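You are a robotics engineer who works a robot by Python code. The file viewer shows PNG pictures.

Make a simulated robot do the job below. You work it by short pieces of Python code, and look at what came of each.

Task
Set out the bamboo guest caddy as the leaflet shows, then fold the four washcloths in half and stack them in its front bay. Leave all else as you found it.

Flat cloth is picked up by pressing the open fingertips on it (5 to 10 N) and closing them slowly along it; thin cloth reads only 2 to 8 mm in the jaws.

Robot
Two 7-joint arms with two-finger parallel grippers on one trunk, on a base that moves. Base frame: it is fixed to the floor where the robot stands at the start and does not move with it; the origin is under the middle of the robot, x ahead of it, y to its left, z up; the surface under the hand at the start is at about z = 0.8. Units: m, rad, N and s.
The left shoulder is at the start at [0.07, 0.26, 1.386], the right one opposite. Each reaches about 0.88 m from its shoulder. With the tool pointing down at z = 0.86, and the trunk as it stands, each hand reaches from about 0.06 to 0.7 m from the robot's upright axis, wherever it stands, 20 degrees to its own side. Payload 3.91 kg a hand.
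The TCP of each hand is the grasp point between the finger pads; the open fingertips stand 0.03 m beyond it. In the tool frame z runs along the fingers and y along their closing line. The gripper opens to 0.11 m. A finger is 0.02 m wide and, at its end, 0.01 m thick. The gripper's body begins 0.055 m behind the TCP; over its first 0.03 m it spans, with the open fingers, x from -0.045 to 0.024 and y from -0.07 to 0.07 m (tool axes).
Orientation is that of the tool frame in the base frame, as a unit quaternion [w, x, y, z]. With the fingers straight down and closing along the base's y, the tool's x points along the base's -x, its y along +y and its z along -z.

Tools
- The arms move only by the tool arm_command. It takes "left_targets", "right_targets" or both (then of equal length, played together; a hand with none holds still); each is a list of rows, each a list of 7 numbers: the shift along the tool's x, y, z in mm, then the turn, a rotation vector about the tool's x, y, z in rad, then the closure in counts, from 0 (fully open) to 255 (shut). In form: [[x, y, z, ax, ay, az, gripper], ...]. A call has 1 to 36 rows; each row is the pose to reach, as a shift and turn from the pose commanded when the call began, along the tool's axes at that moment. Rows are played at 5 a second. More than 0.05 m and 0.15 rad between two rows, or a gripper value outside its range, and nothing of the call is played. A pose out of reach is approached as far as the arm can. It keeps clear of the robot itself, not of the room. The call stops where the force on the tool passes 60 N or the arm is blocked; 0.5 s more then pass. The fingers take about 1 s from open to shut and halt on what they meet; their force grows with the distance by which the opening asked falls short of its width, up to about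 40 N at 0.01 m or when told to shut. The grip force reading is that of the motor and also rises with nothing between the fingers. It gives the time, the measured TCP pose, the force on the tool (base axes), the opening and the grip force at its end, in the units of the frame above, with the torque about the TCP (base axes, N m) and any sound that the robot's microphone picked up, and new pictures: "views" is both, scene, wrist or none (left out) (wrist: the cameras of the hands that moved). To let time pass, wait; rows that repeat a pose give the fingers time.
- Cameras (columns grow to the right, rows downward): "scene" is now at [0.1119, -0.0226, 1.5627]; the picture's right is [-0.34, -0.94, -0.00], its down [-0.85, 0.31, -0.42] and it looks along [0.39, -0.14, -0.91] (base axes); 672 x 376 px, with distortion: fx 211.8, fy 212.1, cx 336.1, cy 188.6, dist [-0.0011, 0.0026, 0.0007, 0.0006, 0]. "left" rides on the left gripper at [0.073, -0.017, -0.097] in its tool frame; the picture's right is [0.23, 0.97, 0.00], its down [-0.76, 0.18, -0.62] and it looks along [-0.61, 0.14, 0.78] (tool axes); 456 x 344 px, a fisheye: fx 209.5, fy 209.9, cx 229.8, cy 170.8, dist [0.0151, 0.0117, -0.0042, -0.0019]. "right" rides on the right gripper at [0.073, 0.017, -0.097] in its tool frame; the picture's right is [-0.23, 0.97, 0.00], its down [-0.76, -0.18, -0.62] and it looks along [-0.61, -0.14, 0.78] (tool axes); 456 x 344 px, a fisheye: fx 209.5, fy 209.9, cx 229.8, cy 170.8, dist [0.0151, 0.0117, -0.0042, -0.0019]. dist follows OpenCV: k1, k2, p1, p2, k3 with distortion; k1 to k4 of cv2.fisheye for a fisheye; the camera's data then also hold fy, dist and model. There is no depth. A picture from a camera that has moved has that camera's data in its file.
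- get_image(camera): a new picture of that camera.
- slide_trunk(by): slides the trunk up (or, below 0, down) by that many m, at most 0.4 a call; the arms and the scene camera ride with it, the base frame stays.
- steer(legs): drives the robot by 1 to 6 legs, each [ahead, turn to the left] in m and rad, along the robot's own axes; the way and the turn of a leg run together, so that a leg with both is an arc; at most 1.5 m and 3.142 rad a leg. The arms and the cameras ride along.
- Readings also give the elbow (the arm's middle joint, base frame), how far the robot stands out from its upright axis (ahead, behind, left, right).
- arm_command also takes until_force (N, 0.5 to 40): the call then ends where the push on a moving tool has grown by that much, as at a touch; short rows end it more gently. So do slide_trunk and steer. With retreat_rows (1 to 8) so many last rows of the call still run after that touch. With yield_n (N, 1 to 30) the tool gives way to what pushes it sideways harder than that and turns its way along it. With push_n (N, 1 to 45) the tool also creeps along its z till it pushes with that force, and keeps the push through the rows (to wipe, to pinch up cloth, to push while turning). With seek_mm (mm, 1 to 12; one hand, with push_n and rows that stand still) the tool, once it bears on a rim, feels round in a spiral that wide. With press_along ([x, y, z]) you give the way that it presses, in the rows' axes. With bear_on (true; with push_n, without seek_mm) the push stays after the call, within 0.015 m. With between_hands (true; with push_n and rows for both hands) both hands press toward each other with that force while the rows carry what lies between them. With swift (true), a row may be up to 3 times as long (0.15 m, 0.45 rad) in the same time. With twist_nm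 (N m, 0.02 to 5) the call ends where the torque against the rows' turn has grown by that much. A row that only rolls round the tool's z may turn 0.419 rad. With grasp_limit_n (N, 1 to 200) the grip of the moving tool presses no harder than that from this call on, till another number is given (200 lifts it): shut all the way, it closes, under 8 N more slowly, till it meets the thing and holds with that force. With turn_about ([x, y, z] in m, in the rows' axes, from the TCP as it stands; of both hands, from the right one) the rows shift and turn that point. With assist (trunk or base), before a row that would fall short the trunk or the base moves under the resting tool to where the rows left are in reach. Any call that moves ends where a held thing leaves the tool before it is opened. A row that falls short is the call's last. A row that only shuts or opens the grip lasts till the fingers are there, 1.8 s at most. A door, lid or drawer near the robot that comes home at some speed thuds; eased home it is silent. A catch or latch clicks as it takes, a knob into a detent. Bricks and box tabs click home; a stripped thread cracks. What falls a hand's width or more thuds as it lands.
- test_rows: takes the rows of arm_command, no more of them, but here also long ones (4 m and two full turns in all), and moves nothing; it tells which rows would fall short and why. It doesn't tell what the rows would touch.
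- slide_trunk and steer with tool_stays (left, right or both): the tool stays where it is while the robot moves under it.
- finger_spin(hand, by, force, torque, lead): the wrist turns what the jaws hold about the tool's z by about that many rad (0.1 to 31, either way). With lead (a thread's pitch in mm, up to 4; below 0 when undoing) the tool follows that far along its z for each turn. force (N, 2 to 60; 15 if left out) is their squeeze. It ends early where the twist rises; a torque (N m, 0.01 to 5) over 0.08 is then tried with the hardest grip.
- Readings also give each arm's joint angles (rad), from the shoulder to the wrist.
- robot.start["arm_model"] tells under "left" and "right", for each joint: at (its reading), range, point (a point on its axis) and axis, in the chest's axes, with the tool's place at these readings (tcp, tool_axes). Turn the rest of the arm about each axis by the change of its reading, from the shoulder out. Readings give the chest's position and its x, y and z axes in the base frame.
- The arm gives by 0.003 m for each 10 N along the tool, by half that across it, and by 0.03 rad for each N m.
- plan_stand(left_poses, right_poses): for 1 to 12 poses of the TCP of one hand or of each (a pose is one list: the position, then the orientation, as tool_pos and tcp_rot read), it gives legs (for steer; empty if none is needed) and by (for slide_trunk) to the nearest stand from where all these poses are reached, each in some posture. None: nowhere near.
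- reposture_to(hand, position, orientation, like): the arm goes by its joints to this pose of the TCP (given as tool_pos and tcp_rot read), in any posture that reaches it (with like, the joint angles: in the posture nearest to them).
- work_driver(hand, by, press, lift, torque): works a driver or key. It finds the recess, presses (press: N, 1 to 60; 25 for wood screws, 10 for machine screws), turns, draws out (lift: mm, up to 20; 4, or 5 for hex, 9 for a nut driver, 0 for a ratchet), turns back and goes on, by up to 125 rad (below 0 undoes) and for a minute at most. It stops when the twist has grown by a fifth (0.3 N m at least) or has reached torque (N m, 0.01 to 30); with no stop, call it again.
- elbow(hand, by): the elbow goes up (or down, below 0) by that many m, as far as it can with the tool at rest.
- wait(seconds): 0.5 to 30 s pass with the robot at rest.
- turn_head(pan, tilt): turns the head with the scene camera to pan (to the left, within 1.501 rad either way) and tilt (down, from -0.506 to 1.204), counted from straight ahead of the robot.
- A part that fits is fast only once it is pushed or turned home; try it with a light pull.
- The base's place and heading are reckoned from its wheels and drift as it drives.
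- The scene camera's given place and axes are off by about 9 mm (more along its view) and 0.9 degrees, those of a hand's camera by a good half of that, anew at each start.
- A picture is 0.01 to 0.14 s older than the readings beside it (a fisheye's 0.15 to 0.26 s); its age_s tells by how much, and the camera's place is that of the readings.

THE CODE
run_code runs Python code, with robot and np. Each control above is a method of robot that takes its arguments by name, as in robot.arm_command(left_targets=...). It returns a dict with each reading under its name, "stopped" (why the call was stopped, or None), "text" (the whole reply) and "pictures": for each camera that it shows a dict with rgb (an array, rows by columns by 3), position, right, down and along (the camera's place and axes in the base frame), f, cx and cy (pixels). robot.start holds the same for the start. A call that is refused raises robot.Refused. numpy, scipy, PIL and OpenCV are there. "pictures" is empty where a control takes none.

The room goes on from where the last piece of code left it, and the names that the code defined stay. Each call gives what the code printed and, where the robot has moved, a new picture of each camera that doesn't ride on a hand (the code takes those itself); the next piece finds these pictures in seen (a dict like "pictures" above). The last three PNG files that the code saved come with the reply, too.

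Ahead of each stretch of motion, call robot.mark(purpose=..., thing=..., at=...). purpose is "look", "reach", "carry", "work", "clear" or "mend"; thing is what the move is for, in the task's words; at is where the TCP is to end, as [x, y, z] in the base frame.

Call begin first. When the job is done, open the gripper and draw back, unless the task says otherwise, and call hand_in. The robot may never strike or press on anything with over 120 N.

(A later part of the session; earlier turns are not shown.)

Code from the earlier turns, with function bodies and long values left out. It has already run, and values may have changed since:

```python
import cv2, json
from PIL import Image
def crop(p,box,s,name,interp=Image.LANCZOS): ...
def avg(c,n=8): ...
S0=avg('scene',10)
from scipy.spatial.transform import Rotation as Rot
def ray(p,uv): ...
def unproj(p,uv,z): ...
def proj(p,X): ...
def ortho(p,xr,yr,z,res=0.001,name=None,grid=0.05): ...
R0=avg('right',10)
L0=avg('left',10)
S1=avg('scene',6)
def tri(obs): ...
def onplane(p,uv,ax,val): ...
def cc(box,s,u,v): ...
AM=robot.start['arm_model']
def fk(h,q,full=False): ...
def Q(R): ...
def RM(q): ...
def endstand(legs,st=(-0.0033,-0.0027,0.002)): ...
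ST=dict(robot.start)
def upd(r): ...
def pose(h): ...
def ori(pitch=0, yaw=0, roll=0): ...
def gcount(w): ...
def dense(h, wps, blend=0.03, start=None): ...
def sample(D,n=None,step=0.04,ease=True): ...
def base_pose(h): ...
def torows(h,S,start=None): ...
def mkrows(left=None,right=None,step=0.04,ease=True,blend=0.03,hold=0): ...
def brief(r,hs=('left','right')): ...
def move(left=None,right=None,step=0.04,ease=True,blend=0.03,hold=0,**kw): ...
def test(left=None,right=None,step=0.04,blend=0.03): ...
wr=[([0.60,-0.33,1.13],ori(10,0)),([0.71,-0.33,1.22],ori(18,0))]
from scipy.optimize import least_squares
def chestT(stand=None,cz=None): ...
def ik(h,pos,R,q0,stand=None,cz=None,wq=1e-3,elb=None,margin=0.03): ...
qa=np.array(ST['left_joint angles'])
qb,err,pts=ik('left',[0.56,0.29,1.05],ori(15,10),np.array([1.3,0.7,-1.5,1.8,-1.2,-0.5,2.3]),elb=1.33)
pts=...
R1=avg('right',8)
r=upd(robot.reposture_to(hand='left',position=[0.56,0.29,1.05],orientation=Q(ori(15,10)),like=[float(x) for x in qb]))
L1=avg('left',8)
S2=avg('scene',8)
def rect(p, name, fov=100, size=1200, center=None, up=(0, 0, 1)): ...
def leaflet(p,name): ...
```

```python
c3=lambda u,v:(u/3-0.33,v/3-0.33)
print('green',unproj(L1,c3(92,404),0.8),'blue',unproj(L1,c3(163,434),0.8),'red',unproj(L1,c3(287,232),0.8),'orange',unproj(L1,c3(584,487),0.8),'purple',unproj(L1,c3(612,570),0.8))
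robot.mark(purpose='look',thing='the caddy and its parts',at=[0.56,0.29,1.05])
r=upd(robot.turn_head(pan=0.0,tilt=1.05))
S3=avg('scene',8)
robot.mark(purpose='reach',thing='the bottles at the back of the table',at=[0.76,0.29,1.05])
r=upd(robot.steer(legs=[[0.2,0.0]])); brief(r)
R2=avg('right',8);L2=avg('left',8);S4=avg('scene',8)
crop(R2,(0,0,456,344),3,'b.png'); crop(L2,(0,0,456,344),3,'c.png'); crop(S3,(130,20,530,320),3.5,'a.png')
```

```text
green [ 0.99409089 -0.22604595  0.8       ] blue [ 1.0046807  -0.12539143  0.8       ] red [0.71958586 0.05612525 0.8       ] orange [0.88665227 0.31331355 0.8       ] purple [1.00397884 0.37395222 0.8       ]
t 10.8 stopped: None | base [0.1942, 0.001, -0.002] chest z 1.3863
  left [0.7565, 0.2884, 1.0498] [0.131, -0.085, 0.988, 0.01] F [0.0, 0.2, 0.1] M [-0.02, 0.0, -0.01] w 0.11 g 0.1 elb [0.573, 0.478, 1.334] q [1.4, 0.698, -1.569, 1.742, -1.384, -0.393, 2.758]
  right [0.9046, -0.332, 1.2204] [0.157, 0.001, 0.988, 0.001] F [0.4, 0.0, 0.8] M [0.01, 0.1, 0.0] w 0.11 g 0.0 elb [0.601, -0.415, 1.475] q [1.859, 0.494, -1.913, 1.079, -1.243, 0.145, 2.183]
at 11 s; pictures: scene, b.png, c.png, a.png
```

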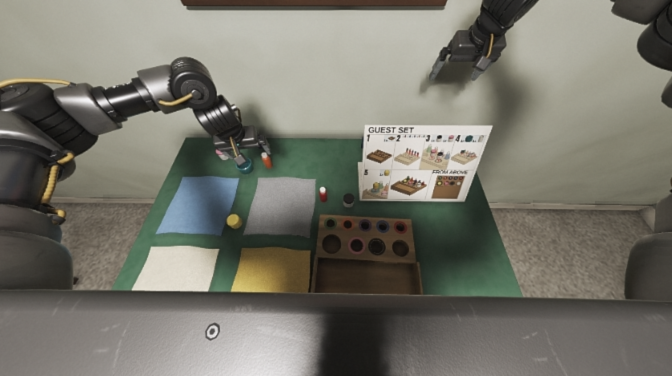

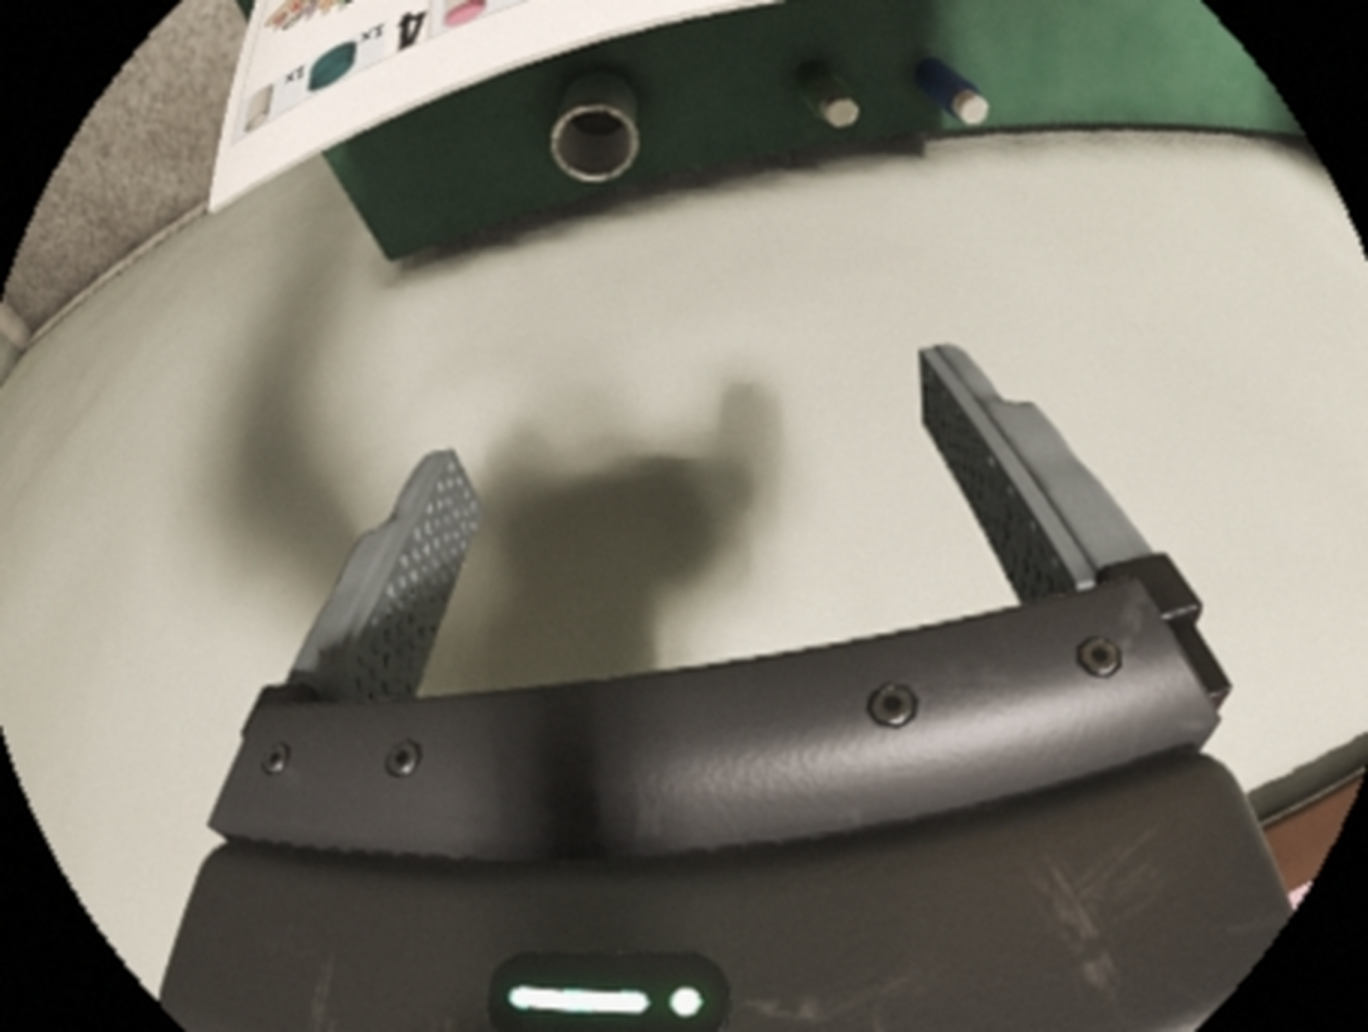

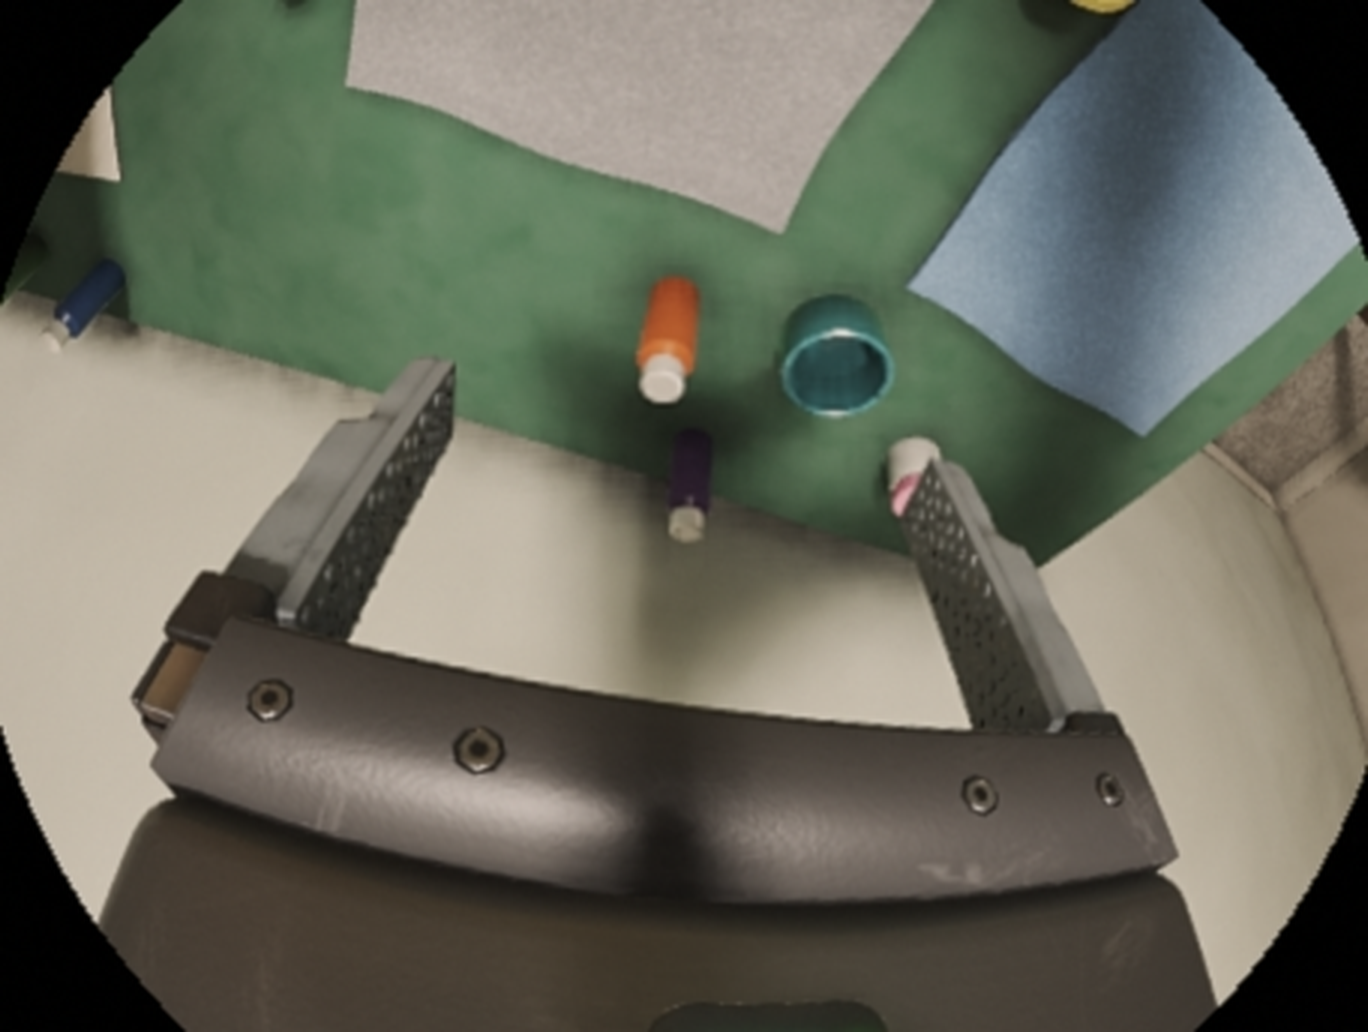

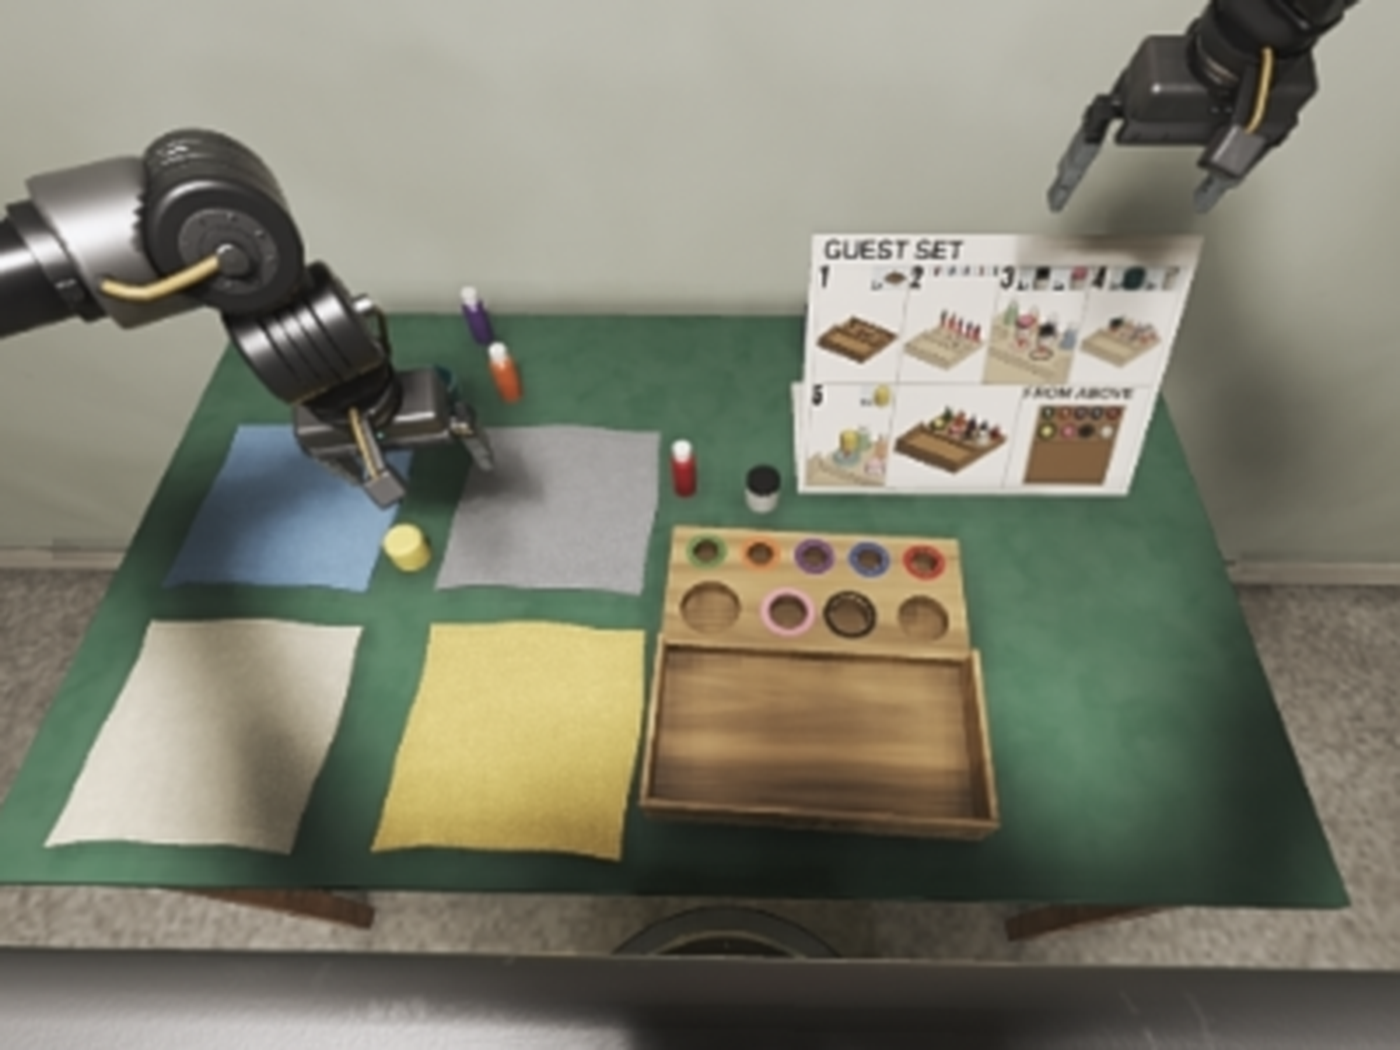

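```python
from scipy.ndimage import map_coordinates, gaussian_filter1d
def samp(p,X):
    uv=proj(p,X.reshape(-1,3)); 
    if '_f' not in p: p['_f']=p['rgb'].astype(np.float32)
    out=np.stack([map_coordinates(p['_f'][:,:,k],[uv[:,1],uv[:,0]],order=1,mode='nearest') for k in range(3)],-1)
    return out.reshape(X.shape[:-1]+(3,))
def fitcircle(p,c,r,win=0.004,fixr=False,arc=None,iters=3,search=0.0):
    c=np.array(c,float); a=np.linspace(0,2*np.pi,72,endpoint=False) if arc is None else np.radians(np.linspace(arc[0],arc[1],60))
    dirs=np.stack([np.cos(a),np.sin(a),0*a],1)
    if search>0:
        g=np.arange(-search,search+1e-9,0.001); dx,dy=np.meshgrid(g,g); C=c+np.stack([dx.ravel(),dy.ravel(),0*dx.ravel()],1)
        d=samp(p,C[:,None]+dirs[None,::2]*(r+0.0015))-samp(p,C[:,None]+dirs[None,::2]*(r-0.0015))
        c=C[np.argmax(np.linalg.norm(d.mean(1),axis=1)+0.5*np.linalg.norm(d,axis=2).mean(1))]
    for it in range(iters):
        t=np.linspace(-win,win,41)
        X=c+dirs[:,None]*(r+t)[None,:,None]
        I=samp(p,X); G=gaussian_filter1d(I,0.0006/(t[1]-t[0]),axis=1,order=1,mode='nearest'); g=np.linalg.norm(G,axis=2)*np.exp(-(t/win)**2*0.7)
        k=np.argmax(g,1); w=np.zeros_like(g)
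        gm=g.max(1,keepdims=True); w=np.clip(g-0.7*gm,0,None)*(np.abs(t[None]-t[k][:,None])<0.002)+1e-12
        tt=(w*t).sum(1)/w.sum(1); E=c+dirs*(r+tt)[:,None]; wt=np.sqrt(np.minimum(gm[:,0]/np.median(gm),1.2))
        f=lambda v:(np.linalg.norm(E[:,:2]-v[:2],axis=1)-(r if fixr else v[2]))*wt
        s=least_squares(f,[c[0],c[1],r],loss='cauchy',f_scale=0.0004)
        c=np.r_[s.x[:2],c[2]]; r=r if fixr else s.x[2]
        win=max(win*0.75,0.002)
    return c,r,np.median(np.abs(s.fun))
def circ(c,r,n=60):
    a=np.linspace(0,2*np.pi,n); return np.array(c)+r*np.stack([np.cos(a),np.sin(a),0*a],1)
def overlay(p,curves,box=None,s=3,name=None,pts=(),gain=1.0):
    H,W=p['rgb'].shape[:2]; box=box or (0,0,W,H)
    im=np.array(Image.fromarray(np.clip(p['rgb']*gain,0,255).astype(np.uint8)).crop(box).resize((int((box[2]-box[0])*s),int((box[3]-box[1])*s)),Image.BICUBIC))
    for C in curves:
        uv=(proj(p,np.array(C))-box[:2]+0.5)*s-0.5
        cv2.polylines(im,[np.round(uv*8).astype(np.int32)],False,(0,255,255),1,cv2.LINE_AA,3)
    for X in pts:
        uv=(proj(p,np.array(X))-box[:2]+0.5)*s-0.5
        cv2.drawMarker(im,(int(round(uv[0])),int(round(uv[1]))),(255,0,255),cv2.MARKER_CROSS,9,1)
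    if name: Image.fromarray(im).save(name)
    return im
print('red ring',tri([(S0,cc((90,80),4.5,1151,311)),(R0,c3(897,255))]))
print('green ring',tri([(S0,cc((90,80),4.5,879,381)),(R0,c3(1273,244)),(L1,c3(215,72))]))
print('red cap',tri([(S0,cc((90,80),4.5,803,259)),(R0,c3(1315,436)),(L1,c3(222,305)),(R1,c3(1183,20))]))
print('black lid',tri([(S0,cc((90,80),4.5,924,270)),(R0,c3(1185,404)),(L1,c3(130,216))]))
print('orange cap',tri([(L1,c3(568,564)),(L2,c3(662,386)),(R1,c3(1323,204))]))
print('purple cap',tri([(L1,c3(602,638)),(L2,c3(686,528)),(R1,c3(1318,284))]))
print('blue cap',tri([(L1,c3(125,491)),(L2,c3(53,342)),(R2,c3(974,111))]))
print('green cap',tri([(L1,c3(58,461)),(R2,c3(842,113))]))
print('teal rim',tri([(L1,c3(701,544)),(L2,c3(837,374)),(S0,cc((90,80),4.5,422,265))]))
print('pink lid',tri([(L1,c3(783,614)),(S0,cc((90,80),4.5,290,241))]))
print('candle',tri([(L1,c3(860,291)),(S0,cc((90,80),4.5,458,494))]))
print('tumbler base',unproj(R2,c3(601,103),0.8),'rim',unproj(R2,c3(595,144),0.89))
ortho(S3,(0.2,0.7),(-0.35,0.15),0.835,0.0005,'a.png');crop(R2,(150,0,350,80),7,'b.png')
im=np.array(Image.open('b.png')).astype(float); Image.fromarray((255*(im/255)**0.55).astype(np.uint8)).save('b.png')
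```

```text
red ring (array([ 0.58322163, -0.23340394,  0.83750448]), [array([-0.1, -0.2]), array([-0.4, -0.5])])
green ring (array([0.59972396, 0.0226115 , 0.83054542]), [array([-0.8,  0.2]), array([-0.8,  1.1]), array([-1. , -1.4])])
red cap (array([0.71483624, 0.05428928, 0.87914202]), [array([-1.3,  0. ]), array([-1.1,  1.4]), array([-1.4, -2.8]), array([0.3, 0.2])])
black lid (array([ 0.69751831, -0.04599211,  0.84221884]), [array([-1.1, -0.3]), array([-1.1,  0.9]), array([-0.8, -2.1])])
orange cap (array([0.8824294 , 0.31232235, 0.87667717]), [array([ 0.1, -0.9]), array([-0.2, -0.1]), array([0.4, 0.6])])
purple cap (array([0.99389211, 0.37162238, 0.87805054]), [array([ 0.1, -0.9]), array([-0.2, -0.3]), array([0.5, 0.7])])
blue cap (array([ 0.98917016, -0.12122394,  0.88197424]), [array([-1. , -0.5]), array([ 0.8, -1.1]), array([1.3, 1.6])])
green cap (array([ 0.98298466, -0.21551036,  0.87732012]), [array([-0.7, -1.6]), array([1.8, 1.8])])
teal rim (array([0.85907811, 0.40340371, 0.84249819]), [array([-3., -1.]), array([-3.4, -0.5]), array([-3.5,  1.2])])
pink lid (array([0.92209048, 0.51077841, 0.84969015]), [array([-3.8, -0.8]), array([-2.8,  1.1])])
candle (array([0.61245303, 0.38950544, 0.83042735]), [array([-4.6, -1.3]), array([-2.2,  0.9])])
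tumbler base [ 0.96052612 -0.38287092  0.8       ] rim [ 0.95830685 -0.3825115   0.89      ]
at 11 s; pictures: a.png, b.png
```

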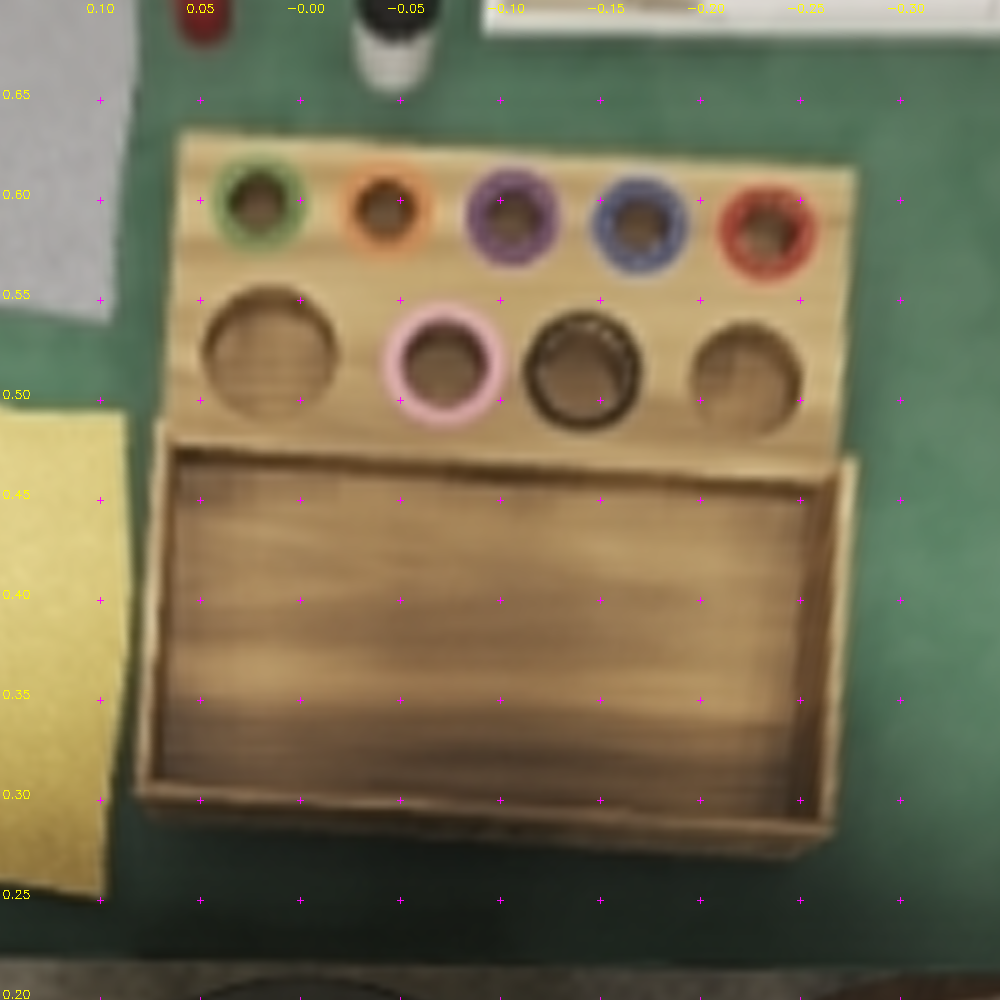

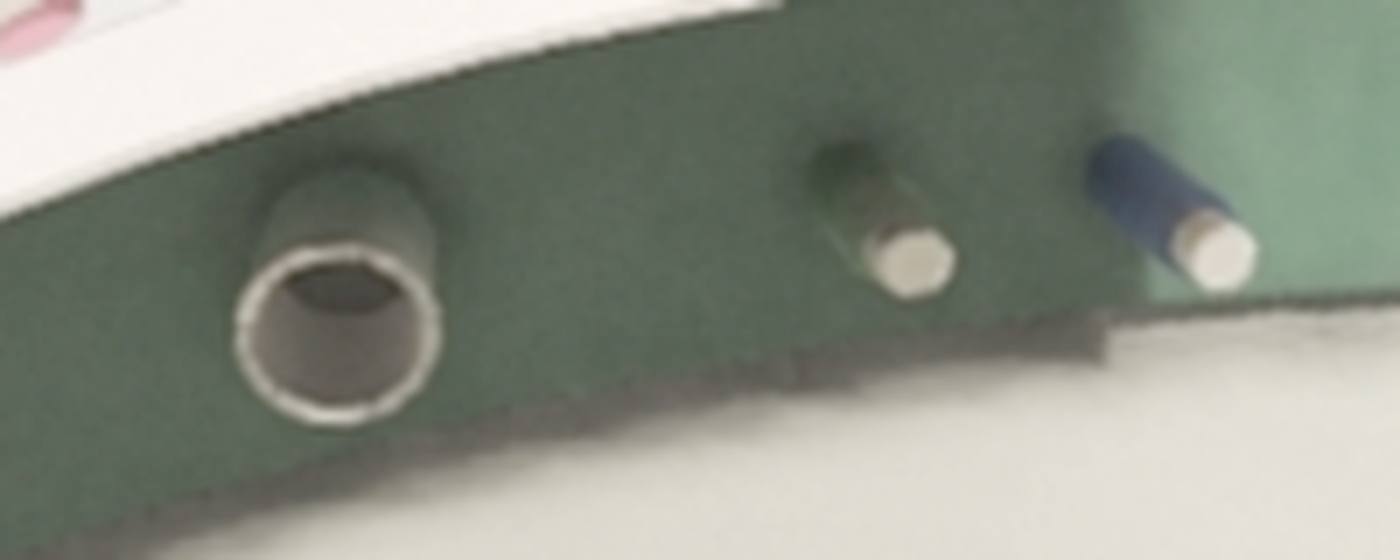

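```python
PICS={}
def reg(name,p,cam,stand): p['cam']=cam;p['stand']=stand;p['name']=name;PICS[name]=p;return p
for n,p,c,s in [('S0',S0,'scene',0),('S1',S1,'scene',0),('S2',S2,'scene',0),('S3',S3,'scene',0),('S4',S4,'scene',1),('L0',L0,'left',0),('L1',L1,'left',0),('L2',L2,'left',1),('R0',R0,'right',0),('R1',R1,'right',0),('R2',R2,'right',1)]: reg(n,p,c,s)
CAL={c:np.zeros(6) for c in ['scene','left','right']}; DR={0:np.zeros(3),1:np.zeros(3)}; CUR=1
def cor(p,cal=None,dr=None):
    v=(cal or CAL)[p['cam']]; d=(dr or DR).get(p['stand'],np.zeros(3))
    M=np.array([p['right'],p['down'],p['along']]).T
    pos=np.array(p['position'])+M@v[:3]; M=M@Rot.from_rotvec(v[3:]).as_matrix()
    cz,sz=np.cos(d[2]),np.sin(d[2]); Z=np.array([[cz,-sz,0],[sz,cz,0],[0,0,1]]); piv=np.array([0.2,0,0])
    pos=Z@(pos-piv)+piv+[d[0],d[1],0]; M=Z@M
    q=dict(p); q.update(position=pos,right=M[:,0],down=M[:,1],along=M[:,2]); return q
F={'h_green':([0.599,0.021,0.835],0.0235),'h_orange':([0.595,-0.042,0.835],0.0235),'h_purple':([0.591,-0.106,0.835],0.0235),'h_blue':([0.587,-0.169,0.835],0.0235),'h_red':([0.584,-0.233,0.835],0.0235),
'h_pink':([0.516,-0.072,0.835],0.030),'h_black':([0.514,-0.141,0.835],0.030),'h_teal':([0.523,0.015,0.835],0.033),'h_white':([0.510,-0.223,0.835],0.028),
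'red':([0.715,0.054,0.879],0.009),'orange':([0.882,0.312,0.877],0.009),'purple':([0.994,0.372,0.878],0.009),'blue':([0.989,-0.121,0.88],0.009),'green':([0.983,-0.2155,0.878],0.009),
'black':([0.697,-0.046,0.843],0.021),'pink':([0.922,0.511,0.845],0.021),'teal':([0.859,0.403,0.843],0.030),'candle':([0.612,0.389,0.835],0.021),'white':([0.958,-0.3825,0.89],0.026)}
PT={k:np.array(v[0]) for k,v in F.items()}; RAD={k:v[1] for k,v in F.items()}
OBS={}
rings=[k for k in F if k.startswith('h_')]
def obs_circ(pn,keys,search=0.008,fixr=False,verbose=True,win=0.004):
    p=cor(PICS[pn]); cs=[]
    for k in keys:
        c,r,e=fitcircle(p,PT[k],RAD[k],search=search,fixr=fixr,win=win)
        OBS[(pn,k)]=(proj(p,c),1.0); cs.append(circ(c,r))
        if verbose: print(pn,k,((c-PT[k])*1000).round(1),round(r*1000,1),round(e*1000,2))
    return cs
cs={}
for pn in ['S0','S2','S3','S4']: cs[pn]=obs_circ(pn,rings[:7])
cs['R0']=obs_circ('R0',rings[:7]+['h_white']); cs['L1']=obs_circ('L1',['h_green']); cs['L0']=obs_circ('L0',['h_red','h_teal','h_white'],search=0.012)
overlay(cor(R0),cs['R0'],(250,0,456,120),6,'a.png');overlay(cor(L0),cs['L0'],(0,110,230,240),6,'b.png');overlay(cor(S3),cs['S3'],(310,160,420,220),10,'c.png');
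```

```text
S0 h_green [-2.9 -1.6  0. ] 23.6 0.13
S0 h_orange [-7.2 -7.2  0. ] 22.3 0.13
S0 h_purple [-1.1 -1.9  0. ] 23.7 0.06
S0 h_blue [ 0.  -2.2  0. ] 23.7 0.11
S0 h_red [-0.7 -1.1  0. ] 23.5 0.08
S0 h_pink [ 1.2 -1.4  0. ] 30.4 0.1
S0 h_black [-0.5 -1.8  0. ] 30.0 0.1
S2 h_green [-2.2  4.2  0. ] 23.7 0.13
S2 h_orange [-1.9 -4.5  0. ] 23.0 0.17
S2 h_purple [-2.   4.2  0. ] 23.7 0.13
S2 h_blue [-2.1  3.7  0. ] 23.6 0.11
S2 h_red [-2.9  4.5  0. ] 23.7 0.14
S2 h_pink [0.4 4.5 0. ] 30.3 0.09
S2 h_black [-2.2  4.2  0. ] 29.6 0.12
S3 h_green [-0.2 -0.1  0. ] 23.4 0.08
S3 h_orange [-7.6 -2.   0. ] 22.3 0.2
S3 h_purple [0.3 0.  0. ] 23.6 0.11
S3 h_blue [ 0.3 -1.1  0. ] 23.6 0.1
S3 h_red [-0.1 -0.4  0. ] 23.6 0.12
S3 h_pink [ 2.2 -0.1  0. ] 30.6 0.09
S3 h_black [ 0.3 -0.2  0. ] 29.9 0.12
S4 h_green [-3.9  0.8  0. ] 23.9 0.13
S4 h_orange [-7.7  7.2  0. ] 22.0 0.2
S4 h_purple [-3.2  0.8  0. ] 23.7 0.1
S4 h_blue [-3.7  0.9  0. ] 23.9 0.15
S4 h_red [-4.6  1.2  0. ] 23.9 0.13
S4 h_pink [-1.4  1.9  0. ] 30.1 0.1
S4 h_black [-3.4  1.3  0. ] 29.8 0.12
R0 h_green [-2.4  0.2  0. ] 23.5 0.14
R0 h_orange [ 8.6 -3.   0. ] 23.4 0.47
R0 h_purple [0.  0.9 0. ] 23.5 0.09
R0 h_blue [1.2 0.8 0. ] 23.5 0.06
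R0 h_red [1.4 1.6 0. ] 23.5 0.07
R0 h_pink [ 2.2 -0.3  0. ] 30.0 0.1
R0 h_black [ 1.1 -0.3  0. ] 29.6 0.05
R0 h_white [1.6 0.7 0. ] 28.6 0.06
L1 h_green [1.4 5.8 0. ] 24.1 0.12
L0 h_red [8.4 3.2 0. ] 23.7 0.13
L0 h_teal [4.7 7.3 0. ] 34.4 0.11
L0 h_white [6.4 3.6 0. ] 29.1 0.15
at 11 s; pictures: a.png, b.png, c.png
```

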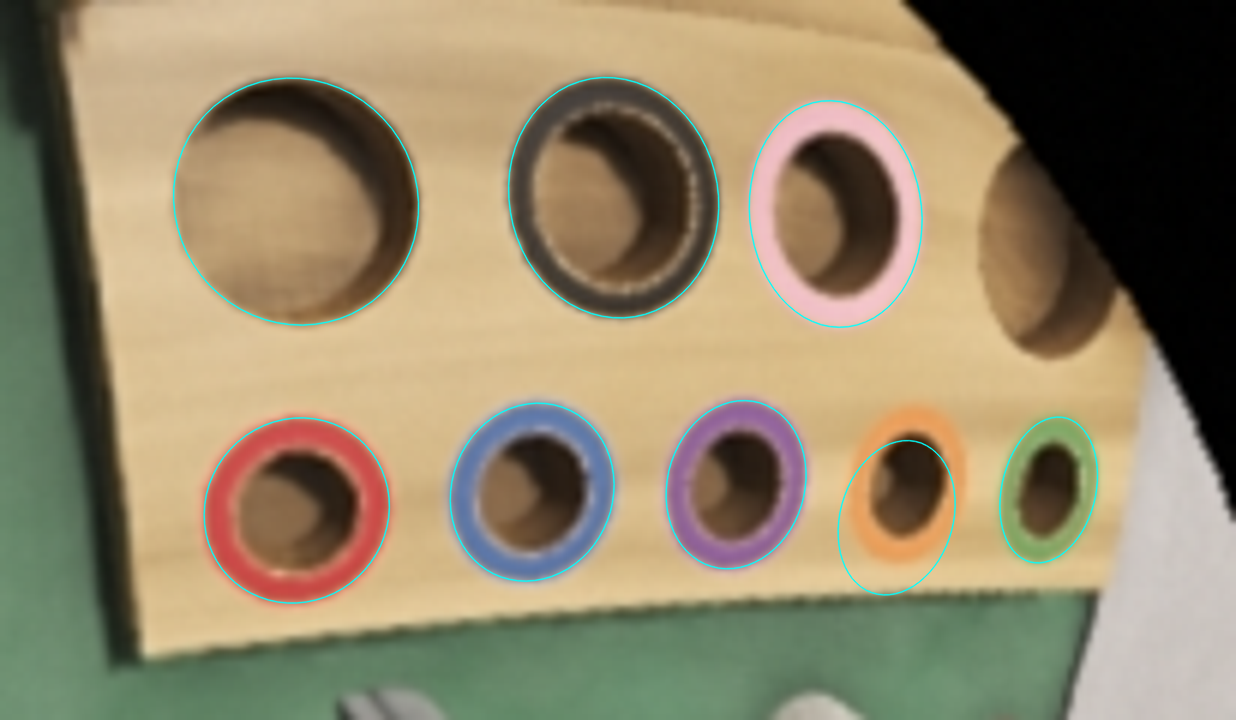

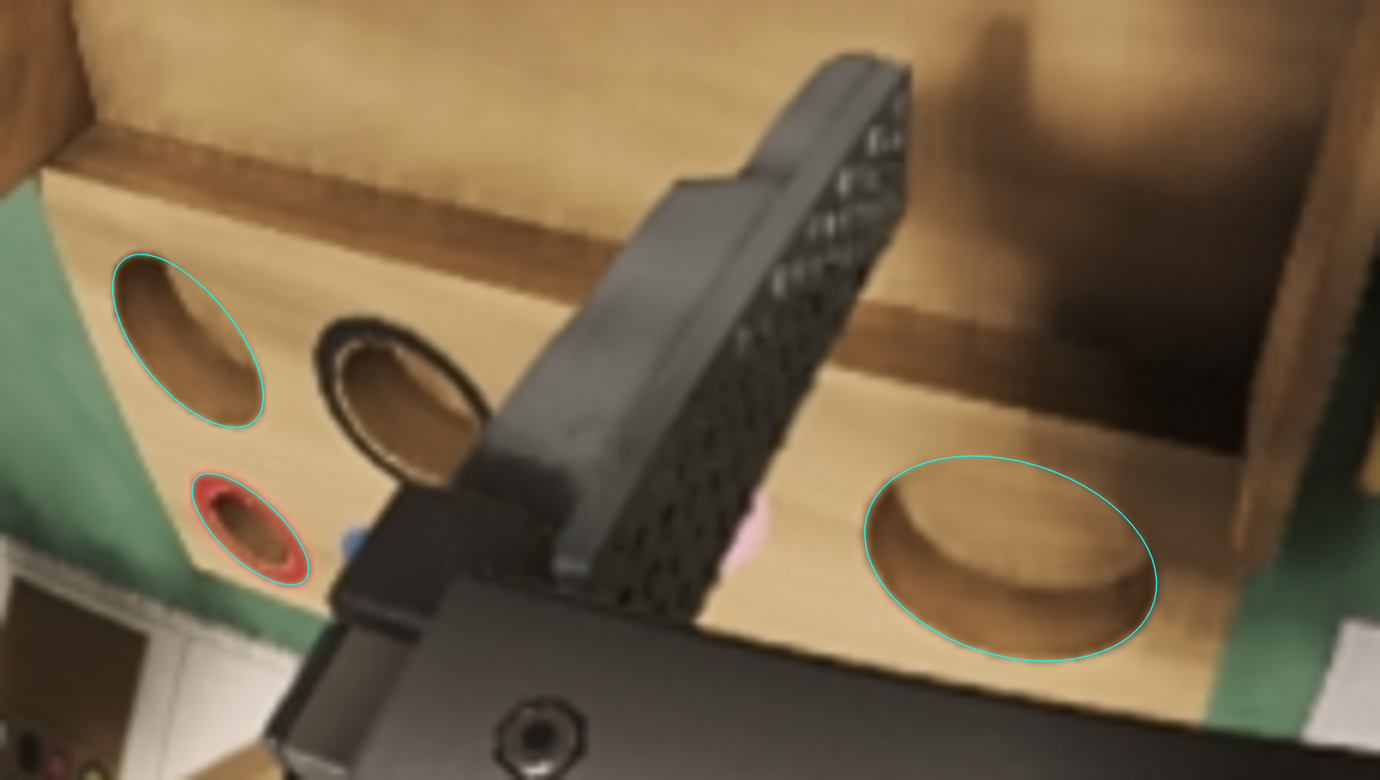

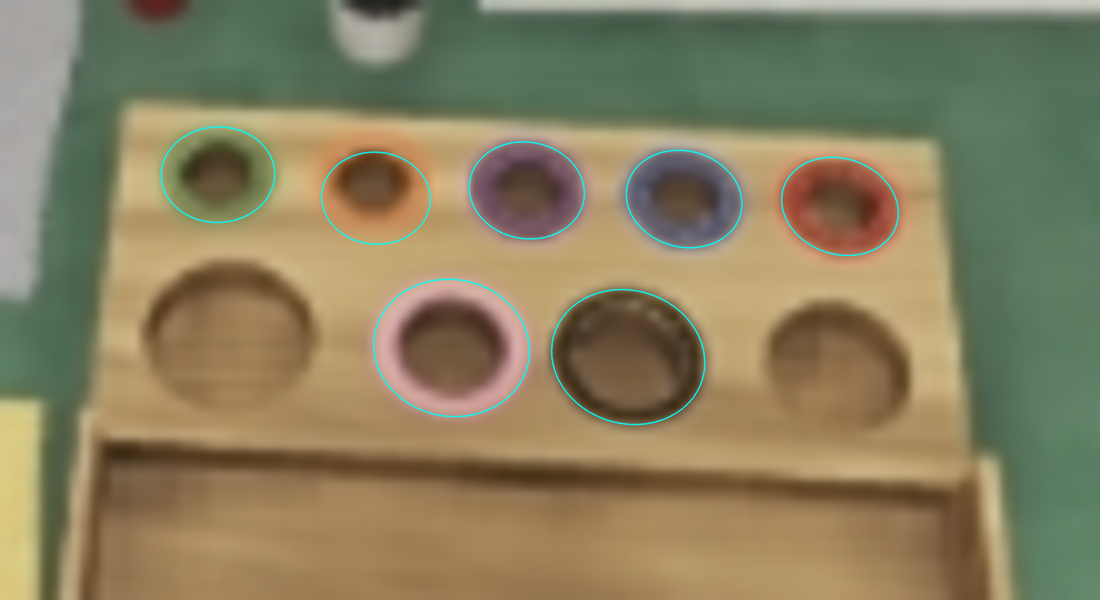

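```python
RAD['h_orange']=0.015
for pn in ['S0','S2','S3','S4','R0']: obs_circ(pn,['h_orange'])
for pn in ['S3','S4']: obs_circ(pn,['h_teal','h_white'],search=0.005)
def man(pn,d,f=c3,w=0.5):
    for k,uv in d.items(): OBS[(pn,k)]=(np.array(f(*uv)),w)
man('R0',{'red':(1315,436),'black':(1185,404),'grey_FR':(1254,472),'lf_BL':(1098,397),'cad_BR':(820,329)})
man('R1',{'red':(1183,20),'orange':(1323,204),'purple':(1318,284),'grey_FR':(1148,92),'lf_TL':(1131,351),'lf_BR':(415,100)})
man('R2',{'blue':(974,111),'green':(842,113),'white':(595,144),'lf_TR':(209,211)})
man('L0',{'yel_FR':(682,575),'yel_FL':(1083,641),'yel_NL':(1334,269),'grey_NR':(670,640),'blue_NR':(1128,686),'wht_FR':(1166,644)})
man('L1',{'red':(222,305),'black':(130,216),'orange':(568,564),'purple':(602,638),'blue':(125,491),'green':(58,461),'teal':(701,544),'pink':(783,614),'candle':(860,291),
 'grey_FR':(336,352),'grey_FL':(654,452),'grey_NL':(838,161),'yel_FL':(877,79),'blue_NR':(967,225),'blue_FR':(754,482),'blue_NL':(1192,401),'wht_FR':(1008,152),'wht_FL':(1235,357),'cad_BL':(273,139),'lf_back':(167,378)})
man('L2',{'orange':(662,386),'purple':(686,528),'blue':(53,342),'teal':(837,374),'grey_FR':(346,86),'grey_FL':(783,235),'blue_FR':(907,288),'blue_FL':(1144,436),'lf_back':(120,181)})
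f0=lambda u,v:cc((90,80),4.5,u,v)
man('S0',{'red':(803,259),'black':(924,270),'orange':(497,196),'purple':(427,127),'teal':(422,265),'pink':(290,241),'candle':(458,494),'grey_FR':(768,246),'grey_FL':(513,312),'grey_NL':(528,546),'blue_FR':(425,339),'blue_FL':(145,410),'blue_NL':(113,670),'blue_NR':(431,579),'wht_FR':(444,626),'wht_FL':(117,722),'yel_FL':(542,592),'yel_NL':(564,904),'cad_BL':(828,362),'cad_BR':(1184,272),'lf_BL':(975,271)},f0,0.7)
f3=lambda u,v:cc((130,20),3.5,u,v)
man('S3',{'red':(681,449),'black':(763,479),'orange':(498,351),'purple':(469,295),'candle':(404,540),'grey_FR':(660,431),'grey_NL':(436,588),'grey_NR':(641,595),'blue_FL':(238,425),'blue_NL':(163,585),'blue_NR':(365,591),'wht_FR':(362,627),'wht_FL':(150,620),'yel_FL':(431,624),'yel_FR':(644,630),'yel_NL':(371,851),'cad_BL':(674,527),'cad_BR':(959,539),'lf_BL':(799,492),'lf_BR':(1127,494),'lf_TL':(813,234),'lf_TR':(1204,236)},f3,0.7)
for (pn,k),(uv,w) in OBS.items():
    if k not in PT: PT[k]=unproj(PICS[pn],uv,1.067 if k.startswith('lf_T') else 0.835 if k.startswith('cad') else 0.8)
ZG={'table':0.8,'deck':0.835}
def group(k): 
    if k.startswith(('grey_','yel_','blue_','wht_')): return 'table'
    if k.startswith(('h_','cad_')): return 'deck'
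ZFIX={}
def BA(verbose=True):
    keys=sorted({k for _,k in OBS}); ki={k:i for i,k in enumerate(keys)}
    sts=[s for s in DR if s!=CUR]; cams=list(CAL)
    x0=np.concatenate([CAL[c] for c in cams]+[DR[s] for s in sts]+[[ZG['table'],ZG['deck']]]+[PT[k] for k in keys])
    byp={}
    for (pn,k),(uv,w) in OBS.items(): byp.setdefault(pn,[]).append((ki[k],uv,w,k))
    byp={pn:(np.array([o[0] for o in l]),np.array([o[1] for o in l]),np.array([o[2] for o in l]),[o[3] for o in l]) for pn,l in byp.items()}
    P0=np.array([PT[k] for k in keys]); n0=18+3*len(sts)
    def un(x):
        cal={c:x[6*i:6*i+6] for i,c in enumerate(cams)}; dr={s:x[18+3*i:21+3*i] for i,s in enumerate(sts)}; dr[CUR]=np.zeros(3)
        return cal,dr,x[n0:n0+2],x[n0+2:].reshape(-1,3)
    gt=np.array([group(k)=='table' for k in keys]); gd=np.array([group(k)=='deck' for k in keys])
    def f(x):
        cal,dr,zg,X=un(x); e=[]
        for pn,(idx,uv,w,_) in byp.items(): e.append(((proj(cor(PICS[pn],cal,dr),X[idx])-uv)*w[:,None]/0.25).ravel())
        for c in cams: e.append(cal[c]/(np.r_[[0.006]*3,[0.01]*3]*(1 if c=='scene' else 0.55))*0.5)
        for s in sts: e.append(dr[s]/np.array([0.02,0.02,0.03])*0.5)
        e.append((X[gt,2]-zg[0])/0.001); e.append((X[gd,2]-zg[1])/0.0003); e.append((X-P0).ravel()/0.1)
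        if 'table' in ZFIX: e.append([(zg[0]-ZFIX['table'])/0.0005])
        if 'deck' in ZFIX: e.append([(zg[1]-ZFIX['deck'])/0.0005])
        return np.concatenate(e)
    s=least_squares(f,x0,loss='soft_l1',x_scale=0.005,max_nfev=25)
    cal,dr,zg,X=un(s.x); CAL.update(cal); DR.update(dr); ZG['table'],ZG['deck']=zg
    for k in keys: PT[k]=X[ki[k]].copy()
    for c in cams: print(c,(CAL[c][:3]*1000).round(1),np.degrees(CAL[c][3:]).round(2))
    print('drift',{s:(DR[s]*1000).round(1).tolist() for s in sts},'z',zg.round(4))
    for pn,(idx,uv,w,ks) in byp.items():
        e=np.linalg.norm(proj(cor(PICS[pn]),X[idx])-uv,axis=1)
        if verbose or e.max()>1: print(pn,'rms',np.sqrt((e**2).mean()).round(2),[(k,round(x,1)) for k,x in zip(ks,e) if x>0.8])
BA()
for k in PT: print(k,PT[k].round(4))
```

```text
S0 h_orange [-1.7 -1.5  0. ] 15.1 0.09
S2 h_orange [-2.2  3.4  0. ] 15.5 0.09
S3 h_orange [ 0.1 -1.   0. ] 15.2 0.06
S4 h_orange [-4.   0.3  0. ] 15.1 0.09
R0 h_orange [-1.3 -0.3  0. ] 15.2 0.1
S3 h_teal [0.2 0.3 0. ] 33.7 0.11
S3 h_white [-0.4  0.1  0. ] 28.5 0.1
S4 h_teal [-3.3  1.8  0. ] 33.5 0.1
S4 h_white [-4.8  2.2  0. ] 28.6 0.16
scene [ 6.8 -5.5 -5. ] [-0.34 -0.75 -0.48]
left [-1.7 -4.3  2.4] [-0.26 -0.36  0.07]
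right [-0.   1.9  0.1] [0.27 0.14 0.32]
drift {0: [-4.4, -0.7, -1.5]} z [0.8083 0.8344]
S0 rms 0.27 []
S2 rms 0.08 []
S3 rms 0.25 []
S4 rms 0.09 []
R0 rms 0.19 []
L1 rms 0.49 [('orange', np.float64(1.3)), ('blue', np.float64(1.3))]
L0 rms 0.43 [('wht_FR', np.float64(1.0))]
R1 rms 0.23 []
R2 rms 0.12 []
L2 rms 0.27 []
h_green [0.595  0.0249 0.8344]
h_orange [ 0.5916 -0.0395  0.8344]
h_purple [ 0.5886 -0.1033  0.8344]
h_blue [ 0.5853 -0.1672  0.8345]
h_red [ 0.5821 -0.231   0.8346]
h_pink [ 0.5152 -0.0696  0.8345]
h_black [ 0.5118 -0.1396  0.8345]
h_teal [0.5193 0.0181 0.8345]
h_white [ 0.5078 -0.2214  0.8344]
red [0.7103 0.0562 0.8814]
orange [0.8756 0.307  0.8823]
purple [0.9851 0.3644 0.8834]
blue [ 0.9854 -0.1221  0.884 ]
green [ 0.978  -0.2167  0.8794]
black [ 0.6931 -0.0439  0.8442]
pink [0.9373 0.5252 0.8373]
teal [0.8598 0.4055 0.8391]
candle [0.6027 0.3861 0.8407]
white [ 0.9583 -0.3804  0.8898]
grey_FR [0.8018 0.0938 0.8082]
lf_BL [ 0.7004 -0.0912  0.8101]
cad_BR [ 0.6136 -0.2753  0.8345]
lf_TL [ 0.8547 -0.0904  1.0669]
lf_BR [ 0.7047 -0.511   0.8065]
lf_TR [ 0.8509 -0.5093  1.0681]
yel_FR [0.5024 0.0957 0.8082]
yel_FL [0.5072 0.344  0.8089]
yel_NL [0.2553 0.3515 0.8081]
grey_NR [0.5497 0.1001 0.8083]
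blue_NR [0.5508 0.4312 0.8079]
wht_FR [0.5032 0.4233 0.8086]
grey_FL [0.807  0.3434 0.808 ]
grey_NL [0.5547 0.3494 0.8083]
blue_FR [0.8037 0.4246 0.8081]
blue_NL [0.5576 0.6803 0.8081]
wht_FL [0.5094 0.6744 0.8083]
cad_BL [0.6288 0.065  0.8344]
lf_back [ 0.896  -0.091   0.8057]
blue_FL [0.8088 0.6727 0.8086]
at 11 s; pictures: none, as the robot has not moved
```

```python
def cyl(c,r,z0,z1): return [circ([c[0],c[1],z0],r),circ([c[0],c[1],z1],r)]
zt=0.805
o=PT['orange']
cv=cyl(o,0.013,zt,0.864)+cyl(o,0.009,0.866,o[2])+cyl(PT['teal'],0.031,zt,0.845)+cyl(PT['purple'],0.013,zt,0.864)
overlay(cor(L2),cv,(190,80,330,190),9,'a.png')
cv=cyl(PT['red'],0.013,zt,0.864)+cyl(PT['red'],0.009,0.866,PT['red'][2])+cyl(PT['black'],0.021,zt,PT['black'][2])
overlay(cor(L1),cv,(20,40,130,120),11,'b.png')
print('wall foot',unproj(cor(S3),f3(1330,584),0),unproj(cor(S3),f3(60,570),0),'table back',unproj(cor(S3),f3(650,315),zt),unproj(cor(L2),c3(300,371),zt),unproj(cor(R2),c3(1100,134),zt))
print('table front',unproj(cor(S3),f3(700,893),zt),unproj(cor(S3),f3(1348,905),zt),unproj(cor(S3),f3(20,884),zt))
st=(0.194,0.001,0)
qL=np.array(ST['left_joint angles']);qR=np.array(ST['right_joint angles'])
for cz in [1.24,1.2]:
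  for h,name,pos,R in [('left','orange',[0.87,0.307,0.869],ori(15,5)),('left','h_or',[0.59,-0.035,0.877],ori(15,-65)),('left','purple',[0.977,0.364,0.869],ori(27,8)),('left','h_pu',[0.587,-0.096,0.877],ori(27,-65)),('left','pink',[0.915,0.512,0.845],ori(27,20)),('left','h_pink',[0.515,-0.065,0.85],ori(27,-70)),
     ('right','red',[0.71,0.056,0.869],ori(0,45)),('right','h_red',[0.582,-0.231,0.877],ori(0,45)),('right','black',[0.693,-0.044,0.86],ori(0,45)),('right','h_black',[0.512,-0.14,0.867],ori(0,60))]:
    q,err,pts=ik(h,pos,R,qL if h=='left' else qR,st,cz)
    print(cz,name,q.round(2),round(err,4),pts[3].round(3),pts[4].round(3))
```

```text
wall foot [ 1.04857998e+00 -1.46122891e+00 -2.22044605e-16] [1.05806149 1.67874442 0.        ] table back [1.03677739 0.12233267 0.805     ] [1.03714158 0.05708441 0.805     ] [1.04847175 0.047442   0.805     ]
table front [0.22062883 0.02233377 0.805     ] [ 0.21902179 -0.59834578  0.805     ] [0.22068207 0.69163494 0.805     ]
1.24 orange [ 1.42  0.5  -1.69  1.09 -1.13 -0.2   2.23] 0.0 [0.606 0.416 1.183] [0.809 0.314 1.128]
1.24 h_or [ 1.32  0.05 -1.66  1.9  -1.34 -0.43  2.22] 0.0 [0.631 0.25  1.144] [0.593 0.02  1.134]
1.24 purple [ 1.39  0.27 -1.86  0.38 -0.83  0.08  1.96] 0.0 [0.629 0.333 1.164] [0.856 0.341 1.106]
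1.24 h_pu [ 1.24  0.02 -1.63  1.88 -1.19 -0.62  2.11] 0.0 [0.621 0.236 1.114] [0.582 0.006 1.113]
1.24 pink [ 1.25  0.62 -1.42  0.61 -0.87 -0.24  1.8 ] 0.0 [0.575 0.456 1.141] [0.799 0.489 1.083]
1.24 h_pink [ 1.13  0.05 -1.69  2.08 -1.24 -0.77  2.17] 0.0 [0.606 0.25  1.075] [0.528 0.029 1.083]
1.24 red [ 1.47 -0.2  -1.83  1.12 -1.31  0.01  2.12] 0.0 [ 0.626 -0.155  1.195] [0.709 0.056 1.137]
1.24 h_red [ 1.53  0.61 -1.95  2.22 -1.27 -0.26  2.36] 0.0 [ 0.59  -0.452  1.217] [ 0.602 -0.231  1.142]
1.24 black [ 1.5   0.08 -1.9   1.52 -1.24 -0.05  2.23] 0.0 [ 0.642 -0.259  1.205] [ 0.697 -0.044  1.127]
1.24 h_black [ 1.49  0.26 -1.99  2.35 -1.3  -0.36  2.58] 0.0 [ 0.635 -0.328  1.199] [ 0.536 -0.127  1.13 ]
1.2 orange [ 1.46  0.52 -1.61  1.14 -1.24 -0.22  2.24] 0.0 [0.605 0.423 1.16 ] [0.81  0.315 1.128]
1.2 h_or [ 1.4   0.05 -1.61  1.97 -1.4  -0.35  2.31] 0.0 [0.638 0.248 1.135] [0.587 0.019 1.135]
1.2 purple [ 1.45  0.34 -1.76  0.52 -0.92 -0.03  1.94] 0.0 [0.627 0.359 1.152] [0.857 0.349 1.108]
1.2 h_pu [ 1.36 -0.   -1.63  1.94 -1.22 -0.54  2.25] 0.0 [0.633 0.229 1.119] [0.576 0.002 1.117]
1.2 pink [ 1.34  0.67 -1.5   0.73 -0.94 -0.24  1.9 ] 0.0 [0.572 0.472 1.129] [0.801 0.489 1.084]
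1.2 h_pink [ 1.24  0.01 -1.66  2.16 -1.34 -0.69  2.36] 0.0 [0.621 0.235 1.074] [0.52  0.024 1.088]
1.2 red [ 1.56 -0.19 -1.82  1.2  -1.33  0.08  2.18] 0.0 [ 0.63  -0.159  1.188] [0.704 0.057 1.136]
1.2 h_red [ 1.62  0.62 -1.9   2.29 -1.32 -0.16  2.42] 0.0 [ 0.588 -0.456  1.206] [ 0.595 -0.23   1.143]
1.2 black [ 1.57  0.09 -1.86  1.58 -1.28  0.    2.27] 0.0 [ 0.643 -0.263  1.193] [ 0.693 -0.044  1.128]
1.2 h_black [ 1.64  0.23 -2.01  2.43 -1.23 -0.27  2.66] 0.0 [ 0.638 -0.319  1.215] [ 0.529 -0.129  1.132]
at 11 s; pictures: a.png, b.png
```

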